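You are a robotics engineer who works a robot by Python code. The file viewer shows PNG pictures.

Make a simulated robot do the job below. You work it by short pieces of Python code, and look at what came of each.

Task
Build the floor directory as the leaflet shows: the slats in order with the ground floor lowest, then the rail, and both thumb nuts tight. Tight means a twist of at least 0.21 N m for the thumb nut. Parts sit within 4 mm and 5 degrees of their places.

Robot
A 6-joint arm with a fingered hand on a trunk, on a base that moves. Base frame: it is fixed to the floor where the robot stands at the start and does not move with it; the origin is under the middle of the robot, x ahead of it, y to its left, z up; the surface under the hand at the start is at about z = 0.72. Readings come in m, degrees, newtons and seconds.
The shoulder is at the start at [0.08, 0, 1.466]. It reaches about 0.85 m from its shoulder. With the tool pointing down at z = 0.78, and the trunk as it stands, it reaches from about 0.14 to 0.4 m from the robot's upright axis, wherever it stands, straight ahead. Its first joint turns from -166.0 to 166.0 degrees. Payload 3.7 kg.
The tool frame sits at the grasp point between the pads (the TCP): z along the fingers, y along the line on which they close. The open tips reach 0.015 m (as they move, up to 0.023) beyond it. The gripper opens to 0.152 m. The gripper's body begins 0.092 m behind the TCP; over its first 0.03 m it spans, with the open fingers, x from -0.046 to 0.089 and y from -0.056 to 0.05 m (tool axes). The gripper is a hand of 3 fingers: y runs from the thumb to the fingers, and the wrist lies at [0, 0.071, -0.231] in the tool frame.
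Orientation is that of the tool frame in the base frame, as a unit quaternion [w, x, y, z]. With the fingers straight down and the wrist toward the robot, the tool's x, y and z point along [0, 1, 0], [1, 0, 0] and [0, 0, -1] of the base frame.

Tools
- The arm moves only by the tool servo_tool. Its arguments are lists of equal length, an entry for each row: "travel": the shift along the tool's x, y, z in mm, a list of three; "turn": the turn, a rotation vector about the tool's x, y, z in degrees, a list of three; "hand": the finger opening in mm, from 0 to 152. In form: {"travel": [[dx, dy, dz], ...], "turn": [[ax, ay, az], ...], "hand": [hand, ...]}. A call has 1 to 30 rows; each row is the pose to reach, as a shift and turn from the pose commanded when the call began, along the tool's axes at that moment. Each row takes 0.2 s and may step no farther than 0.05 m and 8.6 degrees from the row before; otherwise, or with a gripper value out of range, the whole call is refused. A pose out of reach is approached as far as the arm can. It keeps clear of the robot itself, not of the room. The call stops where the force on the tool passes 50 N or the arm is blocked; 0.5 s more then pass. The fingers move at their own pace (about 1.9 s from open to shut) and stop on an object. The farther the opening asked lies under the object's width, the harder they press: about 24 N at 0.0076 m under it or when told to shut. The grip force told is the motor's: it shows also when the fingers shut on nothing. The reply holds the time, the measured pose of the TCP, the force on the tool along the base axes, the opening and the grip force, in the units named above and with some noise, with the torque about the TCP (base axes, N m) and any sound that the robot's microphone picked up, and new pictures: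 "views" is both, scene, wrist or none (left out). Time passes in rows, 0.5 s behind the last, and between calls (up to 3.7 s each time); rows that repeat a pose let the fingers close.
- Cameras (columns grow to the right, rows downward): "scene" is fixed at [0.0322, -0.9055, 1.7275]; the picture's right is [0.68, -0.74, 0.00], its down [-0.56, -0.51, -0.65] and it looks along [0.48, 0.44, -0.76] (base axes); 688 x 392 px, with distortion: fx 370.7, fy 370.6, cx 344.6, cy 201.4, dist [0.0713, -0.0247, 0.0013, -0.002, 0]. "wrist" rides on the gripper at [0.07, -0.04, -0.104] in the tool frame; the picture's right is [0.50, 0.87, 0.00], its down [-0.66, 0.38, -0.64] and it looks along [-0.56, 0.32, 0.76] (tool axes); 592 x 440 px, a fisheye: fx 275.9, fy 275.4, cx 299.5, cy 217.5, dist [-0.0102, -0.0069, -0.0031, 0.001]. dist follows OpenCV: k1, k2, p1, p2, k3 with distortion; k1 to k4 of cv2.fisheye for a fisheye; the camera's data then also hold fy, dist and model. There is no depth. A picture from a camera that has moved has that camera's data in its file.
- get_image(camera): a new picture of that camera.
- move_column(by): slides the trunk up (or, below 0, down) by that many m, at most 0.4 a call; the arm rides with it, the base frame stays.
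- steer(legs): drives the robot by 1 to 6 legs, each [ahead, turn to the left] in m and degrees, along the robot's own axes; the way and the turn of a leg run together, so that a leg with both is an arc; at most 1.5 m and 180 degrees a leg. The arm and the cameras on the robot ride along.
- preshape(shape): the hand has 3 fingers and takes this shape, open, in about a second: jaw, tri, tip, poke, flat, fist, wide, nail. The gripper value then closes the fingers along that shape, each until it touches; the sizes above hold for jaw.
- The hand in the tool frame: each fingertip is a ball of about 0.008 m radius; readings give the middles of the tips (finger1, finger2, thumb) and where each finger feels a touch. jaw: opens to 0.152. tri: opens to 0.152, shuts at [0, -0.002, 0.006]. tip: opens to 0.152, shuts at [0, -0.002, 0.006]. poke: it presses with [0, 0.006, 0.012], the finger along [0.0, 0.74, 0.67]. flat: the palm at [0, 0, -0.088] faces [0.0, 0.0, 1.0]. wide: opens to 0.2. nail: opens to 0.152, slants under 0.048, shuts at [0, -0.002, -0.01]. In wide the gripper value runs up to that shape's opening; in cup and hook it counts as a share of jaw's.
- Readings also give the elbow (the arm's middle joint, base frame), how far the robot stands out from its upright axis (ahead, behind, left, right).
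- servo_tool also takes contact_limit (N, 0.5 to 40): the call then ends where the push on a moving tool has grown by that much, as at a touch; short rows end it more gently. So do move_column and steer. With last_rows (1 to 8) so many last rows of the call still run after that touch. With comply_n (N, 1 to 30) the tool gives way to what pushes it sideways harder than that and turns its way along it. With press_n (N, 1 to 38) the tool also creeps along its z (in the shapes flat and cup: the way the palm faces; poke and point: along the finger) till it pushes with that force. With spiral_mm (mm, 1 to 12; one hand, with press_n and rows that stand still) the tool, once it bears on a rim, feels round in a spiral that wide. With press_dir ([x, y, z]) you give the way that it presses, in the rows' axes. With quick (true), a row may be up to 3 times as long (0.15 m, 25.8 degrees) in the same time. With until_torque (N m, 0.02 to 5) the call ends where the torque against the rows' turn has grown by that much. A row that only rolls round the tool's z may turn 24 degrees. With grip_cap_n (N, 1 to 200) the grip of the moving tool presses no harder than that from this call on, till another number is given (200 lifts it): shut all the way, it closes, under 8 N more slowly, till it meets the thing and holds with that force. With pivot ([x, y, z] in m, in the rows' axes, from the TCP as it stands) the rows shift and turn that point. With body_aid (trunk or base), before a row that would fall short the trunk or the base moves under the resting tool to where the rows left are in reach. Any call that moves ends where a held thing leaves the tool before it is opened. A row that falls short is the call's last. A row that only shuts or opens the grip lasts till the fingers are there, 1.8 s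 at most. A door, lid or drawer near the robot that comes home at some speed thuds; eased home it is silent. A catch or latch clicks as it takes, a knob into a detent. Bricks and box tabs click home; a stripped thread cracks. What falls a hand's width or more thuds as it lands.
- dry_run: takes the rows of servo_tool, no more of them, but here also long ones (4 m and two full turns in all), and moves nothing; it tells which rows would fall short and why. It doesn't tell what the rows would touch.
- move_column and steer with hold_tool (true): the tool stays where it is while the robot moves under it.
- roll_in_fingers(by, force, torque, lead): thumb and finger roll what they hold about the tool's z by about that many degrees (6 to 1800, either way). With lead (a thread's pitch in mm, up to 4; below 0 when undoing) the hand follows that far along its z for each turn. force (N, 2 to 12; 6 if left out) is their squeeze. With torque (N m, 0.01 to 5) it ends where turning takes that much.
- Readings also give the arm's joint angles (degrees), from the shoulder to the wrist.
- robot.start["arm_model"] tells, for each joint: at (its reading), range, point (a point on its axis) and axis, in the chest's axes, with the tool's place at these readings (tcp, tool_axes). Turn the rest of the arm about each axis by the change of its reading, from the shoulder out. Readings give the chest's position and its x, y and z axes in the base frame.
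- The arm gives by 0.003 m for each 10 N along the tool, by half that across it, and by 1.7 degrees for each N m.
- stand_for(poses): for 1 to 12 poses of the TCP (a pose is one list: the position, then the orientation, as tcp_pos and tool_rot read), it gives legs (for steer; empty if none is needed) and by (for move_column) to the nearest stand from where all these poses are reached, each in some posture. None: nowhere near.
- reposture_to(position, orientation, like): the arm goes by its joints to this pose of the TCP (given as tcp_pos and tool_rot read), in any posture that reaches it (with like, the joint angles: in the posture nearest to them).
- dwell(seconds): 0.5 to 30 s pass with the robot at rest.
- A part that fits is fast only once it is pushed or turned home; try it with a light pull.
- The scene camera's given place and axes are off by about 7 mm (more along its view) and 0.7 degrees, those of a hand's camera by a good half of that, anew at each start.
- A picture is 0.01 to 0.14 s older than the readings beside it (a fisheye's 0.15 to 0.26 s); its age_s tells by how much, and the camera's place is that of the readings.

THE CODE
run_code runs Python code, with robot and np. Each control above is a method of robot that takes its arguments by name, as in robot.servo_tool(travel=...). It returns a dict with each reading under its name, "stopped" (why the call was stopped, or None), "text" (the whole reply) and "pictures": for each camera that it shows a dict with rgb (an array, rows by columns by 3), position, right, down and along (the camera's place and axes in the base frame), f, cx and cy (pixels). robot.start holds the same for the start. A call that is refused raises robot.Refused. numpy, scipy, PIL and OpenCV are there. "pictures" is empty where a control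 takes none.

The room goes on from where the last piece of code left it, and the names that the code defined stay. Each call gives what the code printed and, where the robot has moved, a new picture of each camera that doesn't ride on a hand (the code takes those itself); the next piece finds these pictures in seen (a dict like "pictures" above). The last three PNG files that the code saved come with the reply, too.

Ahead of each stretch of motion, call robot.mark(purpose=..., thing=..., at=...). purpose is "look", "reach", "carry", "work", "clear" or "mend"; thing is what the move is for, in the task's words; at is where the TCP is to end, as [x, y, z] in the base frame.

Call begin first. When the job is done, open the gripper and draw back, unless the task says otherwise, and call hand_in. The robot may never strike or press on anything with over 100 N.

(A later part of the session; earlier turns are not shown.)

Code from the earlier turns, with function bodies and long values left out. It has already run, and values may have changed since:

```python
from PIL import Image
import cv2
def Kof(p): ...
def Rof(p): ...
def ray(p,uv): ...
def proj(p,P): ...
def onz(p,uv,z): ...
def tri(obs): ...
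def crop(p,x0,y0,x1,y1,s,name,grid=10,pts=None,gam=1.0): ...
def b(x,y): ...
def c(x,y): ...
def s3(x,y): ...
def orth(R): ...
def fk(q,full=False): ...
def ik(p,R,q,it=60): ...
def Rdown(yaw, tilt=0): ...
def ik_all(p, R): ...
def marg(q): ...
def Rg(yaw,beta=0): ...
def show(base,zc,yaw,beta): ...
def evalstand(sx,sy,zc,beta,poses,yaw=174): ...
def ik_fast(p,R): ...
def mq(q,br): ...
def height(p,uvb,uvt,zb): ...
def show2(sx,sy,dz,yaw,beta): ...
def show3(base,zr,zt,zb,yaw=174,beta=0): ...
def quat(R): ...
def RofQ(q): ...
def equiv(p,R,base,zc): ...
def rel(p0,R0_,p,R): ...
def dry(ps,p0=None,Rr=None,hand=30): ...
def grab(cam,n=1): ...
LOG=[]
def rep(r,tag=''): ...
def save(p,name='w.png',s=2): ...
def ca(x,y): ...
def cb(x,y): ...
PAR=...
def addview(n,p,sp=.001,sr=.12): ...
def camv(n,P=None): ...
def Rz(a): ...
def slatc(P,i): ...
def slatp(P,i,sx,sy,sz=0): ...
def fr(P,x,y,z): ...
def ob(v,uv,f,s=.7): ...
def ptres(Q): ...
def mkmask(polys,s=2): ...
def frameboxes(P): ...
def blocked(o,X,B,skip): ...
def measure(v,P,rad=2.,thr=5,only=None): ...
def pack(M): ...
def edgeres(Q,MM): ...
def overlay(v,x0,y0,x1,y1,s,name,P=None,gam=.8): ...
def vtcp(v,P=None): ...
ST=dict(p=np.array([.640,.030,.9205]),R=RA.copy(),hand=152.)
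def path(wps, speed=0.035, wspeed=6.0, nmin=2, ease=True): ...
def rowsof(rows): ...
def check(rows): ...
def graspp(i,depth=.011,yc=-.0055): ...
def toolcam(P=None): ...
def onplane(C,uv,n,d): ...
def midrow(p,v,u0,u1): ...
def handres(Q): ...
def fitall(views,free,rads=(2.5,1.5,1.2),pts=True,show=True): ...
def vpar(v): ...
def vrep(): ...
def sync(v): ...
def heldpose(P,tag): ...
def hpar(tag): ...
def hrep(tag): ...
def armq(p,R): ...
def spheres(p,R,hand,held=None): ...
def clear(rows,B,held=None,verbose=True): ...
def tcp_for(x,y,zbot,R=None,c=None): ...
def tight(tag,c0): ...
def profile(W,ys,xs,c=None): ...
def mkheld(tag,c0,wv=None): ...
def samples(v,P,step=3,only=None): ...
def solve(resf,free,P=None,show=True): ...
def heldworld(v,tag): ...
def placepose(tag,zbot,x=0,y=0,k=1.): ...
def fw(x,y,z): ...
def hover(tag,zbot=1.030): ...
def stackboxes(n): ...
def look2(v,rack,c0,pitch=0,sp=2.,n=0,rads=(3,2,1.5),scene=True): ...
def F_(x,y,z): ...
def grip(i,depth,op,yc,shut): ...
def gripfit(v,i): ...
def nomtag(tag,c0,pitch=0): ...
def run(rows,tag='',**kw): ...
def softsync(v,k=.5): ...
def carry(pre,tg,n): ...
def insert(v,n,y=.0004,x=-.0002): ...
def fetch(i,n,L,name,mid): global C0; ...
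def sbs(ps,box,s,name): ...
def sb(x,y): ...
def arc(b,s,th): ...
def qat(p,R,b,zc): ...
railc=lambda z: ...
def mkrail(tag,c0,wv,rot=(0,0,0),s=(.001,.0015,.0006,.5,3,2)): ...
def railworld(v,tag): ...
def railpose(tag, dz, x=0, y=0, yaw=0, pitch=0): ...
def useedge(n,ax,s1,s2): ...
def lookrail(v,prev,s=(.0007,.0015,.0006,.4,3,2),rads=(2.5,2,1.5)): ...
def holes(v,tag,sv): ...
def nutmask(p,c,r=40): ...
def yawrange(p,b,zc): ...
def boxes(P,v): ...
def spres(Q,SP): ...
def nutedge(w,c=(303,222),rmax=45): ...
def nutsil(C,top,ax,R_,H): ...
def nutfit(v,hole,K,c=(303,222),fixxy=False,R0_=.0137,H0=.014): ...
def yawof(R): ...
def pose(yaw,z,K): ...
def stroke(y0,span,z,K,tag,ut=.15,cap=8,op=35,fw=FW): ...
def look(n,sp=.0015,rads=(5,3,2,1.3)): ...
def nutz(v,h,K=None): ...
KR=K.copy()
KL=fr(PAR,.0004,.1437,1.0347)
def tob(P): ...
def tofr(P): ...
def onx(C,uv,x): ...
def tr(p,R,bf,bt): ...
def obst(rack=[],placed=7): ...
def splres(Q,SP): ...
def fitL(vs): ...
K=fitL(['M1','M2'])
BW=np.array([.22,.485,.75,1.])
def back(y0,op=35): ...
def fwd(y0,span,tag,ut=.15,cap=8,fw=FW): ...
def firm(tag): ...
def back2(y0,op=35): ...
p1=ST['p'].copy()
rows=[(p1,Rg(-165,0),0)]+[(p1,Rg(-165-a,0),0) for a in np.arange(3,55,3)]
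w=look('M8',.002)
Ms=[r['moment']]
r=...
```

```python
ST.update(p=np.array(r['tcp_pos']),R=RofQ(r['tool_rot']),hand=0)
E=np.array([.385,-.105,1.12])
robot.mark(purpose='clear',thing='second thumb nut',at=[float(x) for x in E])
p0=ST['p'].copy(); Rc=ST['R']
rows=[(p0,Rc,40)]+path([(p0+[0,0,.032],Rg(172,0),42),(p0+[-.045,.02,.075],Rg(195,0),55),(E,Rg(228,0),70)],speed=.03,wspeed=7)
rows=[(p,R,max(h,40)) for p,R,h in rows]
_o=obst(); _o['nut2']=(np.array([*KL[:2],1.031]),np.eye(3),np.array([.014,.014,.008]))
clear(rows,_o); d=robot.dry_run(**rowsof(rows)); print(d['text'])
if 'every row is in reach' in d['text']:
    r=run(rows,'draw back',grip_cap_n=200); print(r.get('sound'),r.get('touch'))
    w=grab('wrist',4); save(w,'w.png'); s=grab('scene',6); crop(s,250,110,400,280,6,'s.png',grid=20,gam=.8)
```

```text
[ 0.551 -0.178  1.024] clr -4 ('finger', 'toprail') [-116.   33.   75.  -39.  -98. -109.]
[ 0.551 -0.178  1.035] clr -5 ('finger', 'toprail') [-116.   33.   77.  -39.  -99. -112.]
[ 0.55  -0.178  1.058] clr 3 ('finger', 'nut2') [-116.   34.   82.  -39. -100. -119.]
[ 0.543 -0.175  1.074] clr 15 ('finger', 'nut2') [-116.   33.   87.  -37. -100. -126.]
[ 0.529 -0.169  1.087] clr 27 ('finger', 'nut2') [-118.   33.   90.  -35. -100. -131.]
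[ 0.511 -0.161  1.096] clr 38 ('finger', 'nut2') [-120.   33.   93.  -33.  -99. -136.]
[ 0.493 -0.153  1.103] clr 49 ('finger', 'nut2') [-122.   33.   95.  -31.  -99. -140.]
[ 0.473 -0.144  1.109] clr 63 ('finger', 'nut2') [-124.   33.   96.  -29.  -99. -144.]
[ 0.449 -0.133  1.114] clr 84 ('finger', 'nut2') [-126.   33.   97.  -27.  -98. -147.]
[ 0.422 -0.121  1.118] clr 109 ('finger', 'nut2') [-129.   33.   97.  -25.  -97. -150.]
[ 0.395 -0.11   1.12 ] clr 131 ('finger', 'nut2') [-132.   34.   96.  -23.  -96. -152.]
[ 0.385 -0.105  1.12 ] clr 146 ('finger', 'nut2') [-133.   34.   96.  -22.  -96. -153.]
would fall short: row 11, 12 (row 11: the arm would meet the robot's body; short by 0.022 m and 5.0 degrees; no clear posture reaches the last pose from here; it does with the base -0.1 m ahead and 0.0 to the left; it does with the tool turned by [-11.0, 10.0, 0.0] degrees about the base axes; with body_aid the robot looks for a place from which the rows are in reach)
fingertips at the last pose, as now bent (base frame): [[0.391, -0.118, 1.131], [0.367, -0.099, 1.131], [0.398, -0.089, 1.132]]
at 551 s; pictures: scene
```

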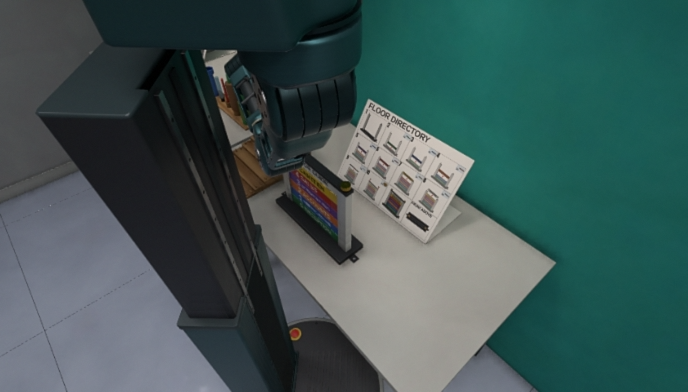

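```python
E=np.array([.475,-.105,1.165])
robot.mark(purpose='clear',thing='second thumb nut',at=[float(x) for x in E])
rows=[(p0,Rc,40)]+path([(p0+[0,0,.034],Rg(172,0),42),(p0+[-.025,.025,.09],Rg(192,0),55),(E,Rg(215,0),70)],speed=.03,wspeed=7)
rows=[(p,R,max(h,40)) for p,R,h in rows]
clear(rows,_o); d=robot.dry_run(**rowsof(rows)); print(d['text'])
if 'every row is in reach' in d['text']:
    r=run(rows,'draw back',grip_cap_n=200); print(r.get('sound'),r.get('touch'))
    w=grab('wrist',4); save(w,'w.png'); s=grab('scene',6); crop(s,250,110,400,280,6,'s.png',grid=20,gam=.8)
```

```text
[ 0.551 -0.178  1.024] clr -4 ('finger', 'toprail') [-116.   33.   75.  -39.  -98. -109.]
[ 0.551 -0.178  1.034] clr -5 ('finger', 'toprail') [-116.   33.   77.  -39.  -99. -112.]
[ 0.551 -0.178  1.06 ] clr 3 ('finger', 'nut2') [-116.   34.   82.  -39. -100. -119.]
[ 0.546 -0.174  1.081] clr 19 ('finger', 'nut2') [-116.   34.   86.  -37. -100. -126.]
[ 0.535 -0.163  1.099] clr 37 ('finger', 'nut2') [-117.   35.   89.  -35. -100. -132.]
[ 0.524 -0.152  1.116] clr 55 ('finger', 'nut2') [-119.   36.   91.  -33. -100. -137.]
[ 0.512 -0.14   1.132] clr 75 ('finger', 'nut2') [-120.   38.   92.  -30. -100. -143.]
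[ 0.497 -0.126  1.148] clr 93 ('finger', 'nut2') [-122.   40.   92.  -28. -100. -147.]
[ 0.481 -0.111  1.161] clr 110 ('finger', 'nut2') [-123.   42.   91.  -25. -100. -151.]
[ 0.475 -0.105  1.165] clr 122 ('finger', 'nut2') [-124.   42.   91.  -25.  -99. -152.]
every row is in reach
fingertips at the last pose, as now bent (base frame): [[0.477, -0.12, 1.176], [0.458, -0.095, 1.176], [0.491, -0.093, 1.177]]
draw back | stop: None | t 554.2 tcp [0.4759, -0.1023, 1.1666] q [0.001, 0.885, -0.466, 0.001] F [-0.1, -0.2, -0.1] M [0.0, 0.03, 0.02] w 0.0702 g 0.0 J [-124.5, 42.7, 0.0, 90.2, -25.3, -99.6, -151.1]
None None
at 554 s; pictures: scene, w.png, s.png
```

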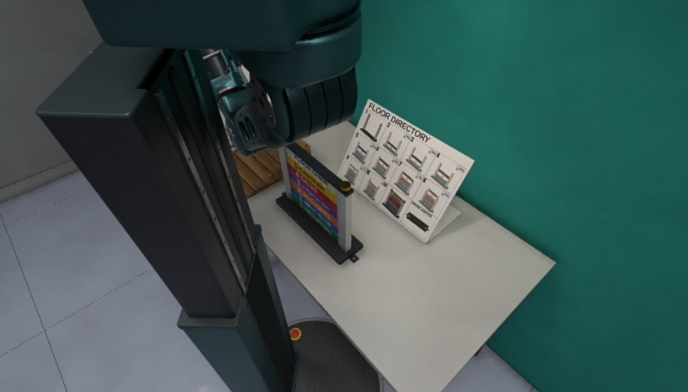

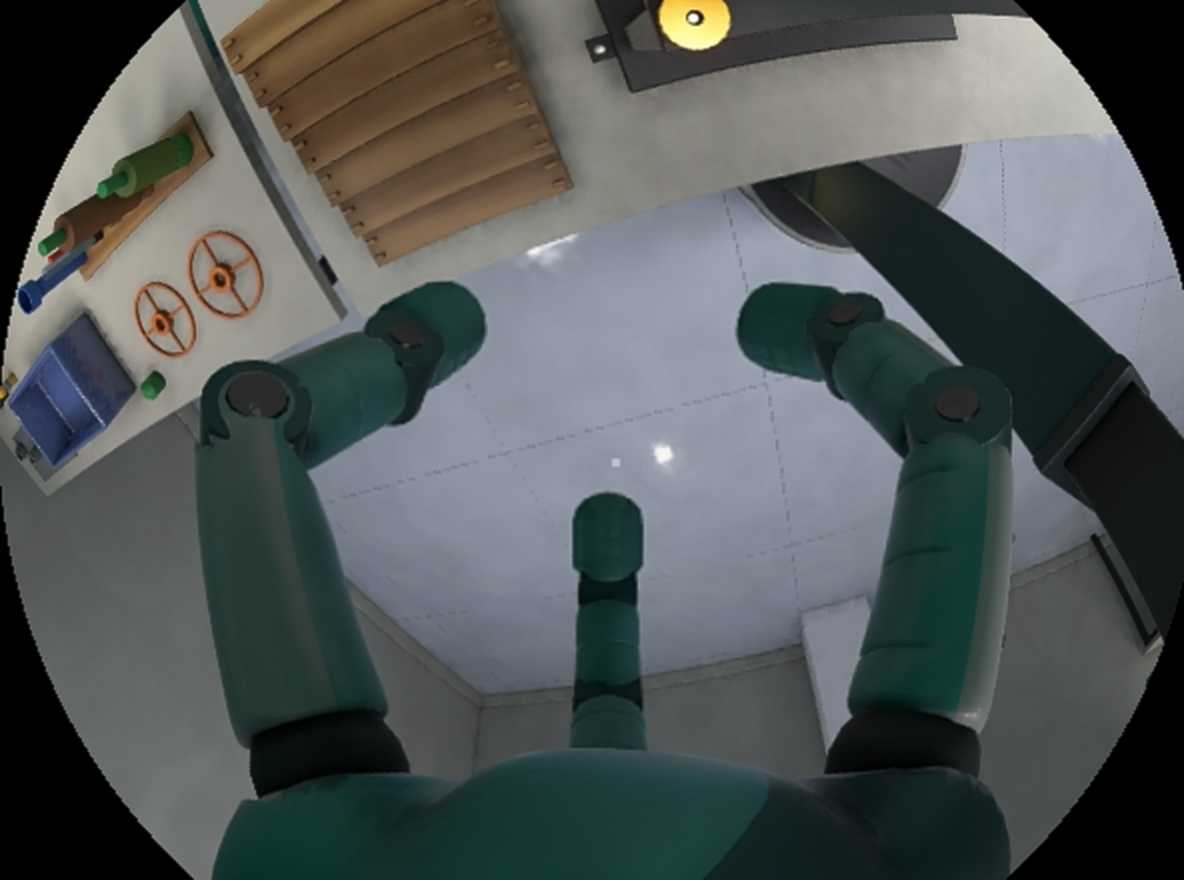

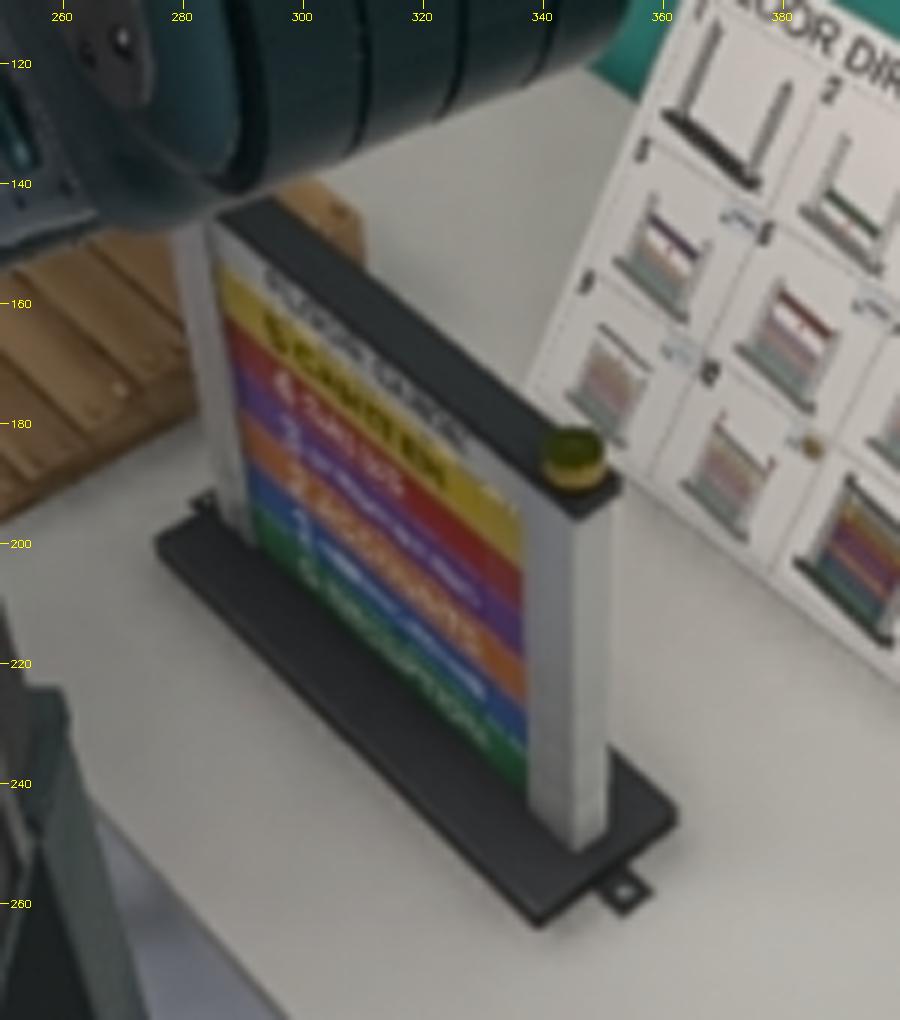

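```python
print('nut tops',nutz('N1l',(302,232.8),KR),nutz('M8',(303.7,234.6),K),'rail top',round(PAR['zt']+PAR['tt'],4))
a=robot.start['pictures']['scene']['rgb']; b2=s['rgb']
Image.fromarray(cv2.resize(np.vstack([a,b2]),None,fx=1.6,fy=1.6,interpolation=cv2.INTER_CUBIC)).save('cmp.png')
```

```text
nut tops [ 0.5201 -0.463   1.0395] [ 0.5518 -0.1782  1.0392] rail top 1.0238
at 554 s; pictures: cmp.png
```

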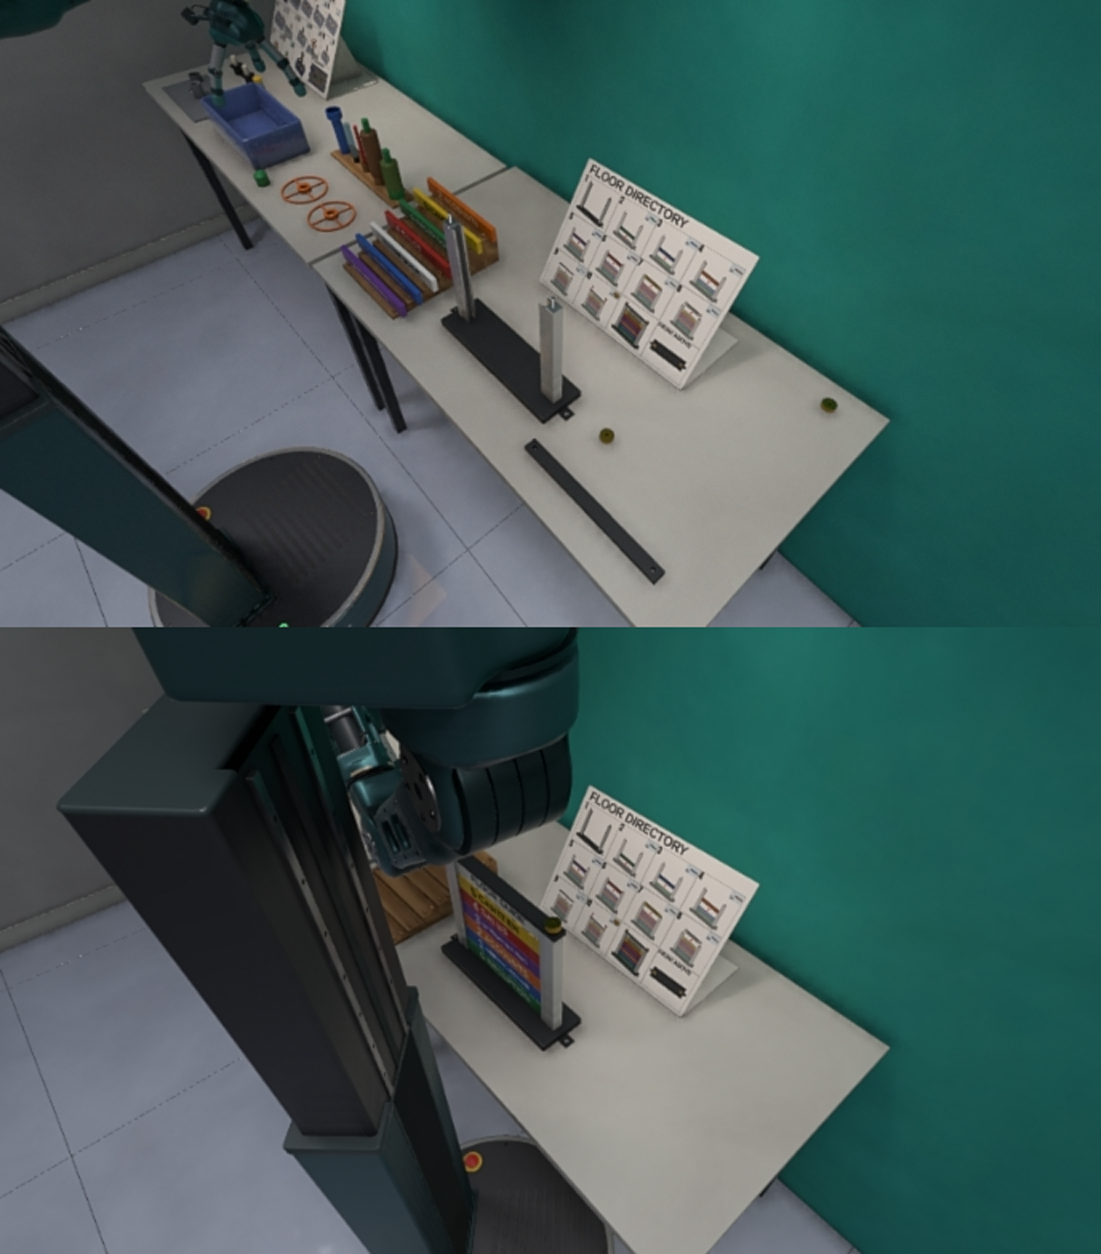

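Request:
hand_in()

```text
Handed in.
```

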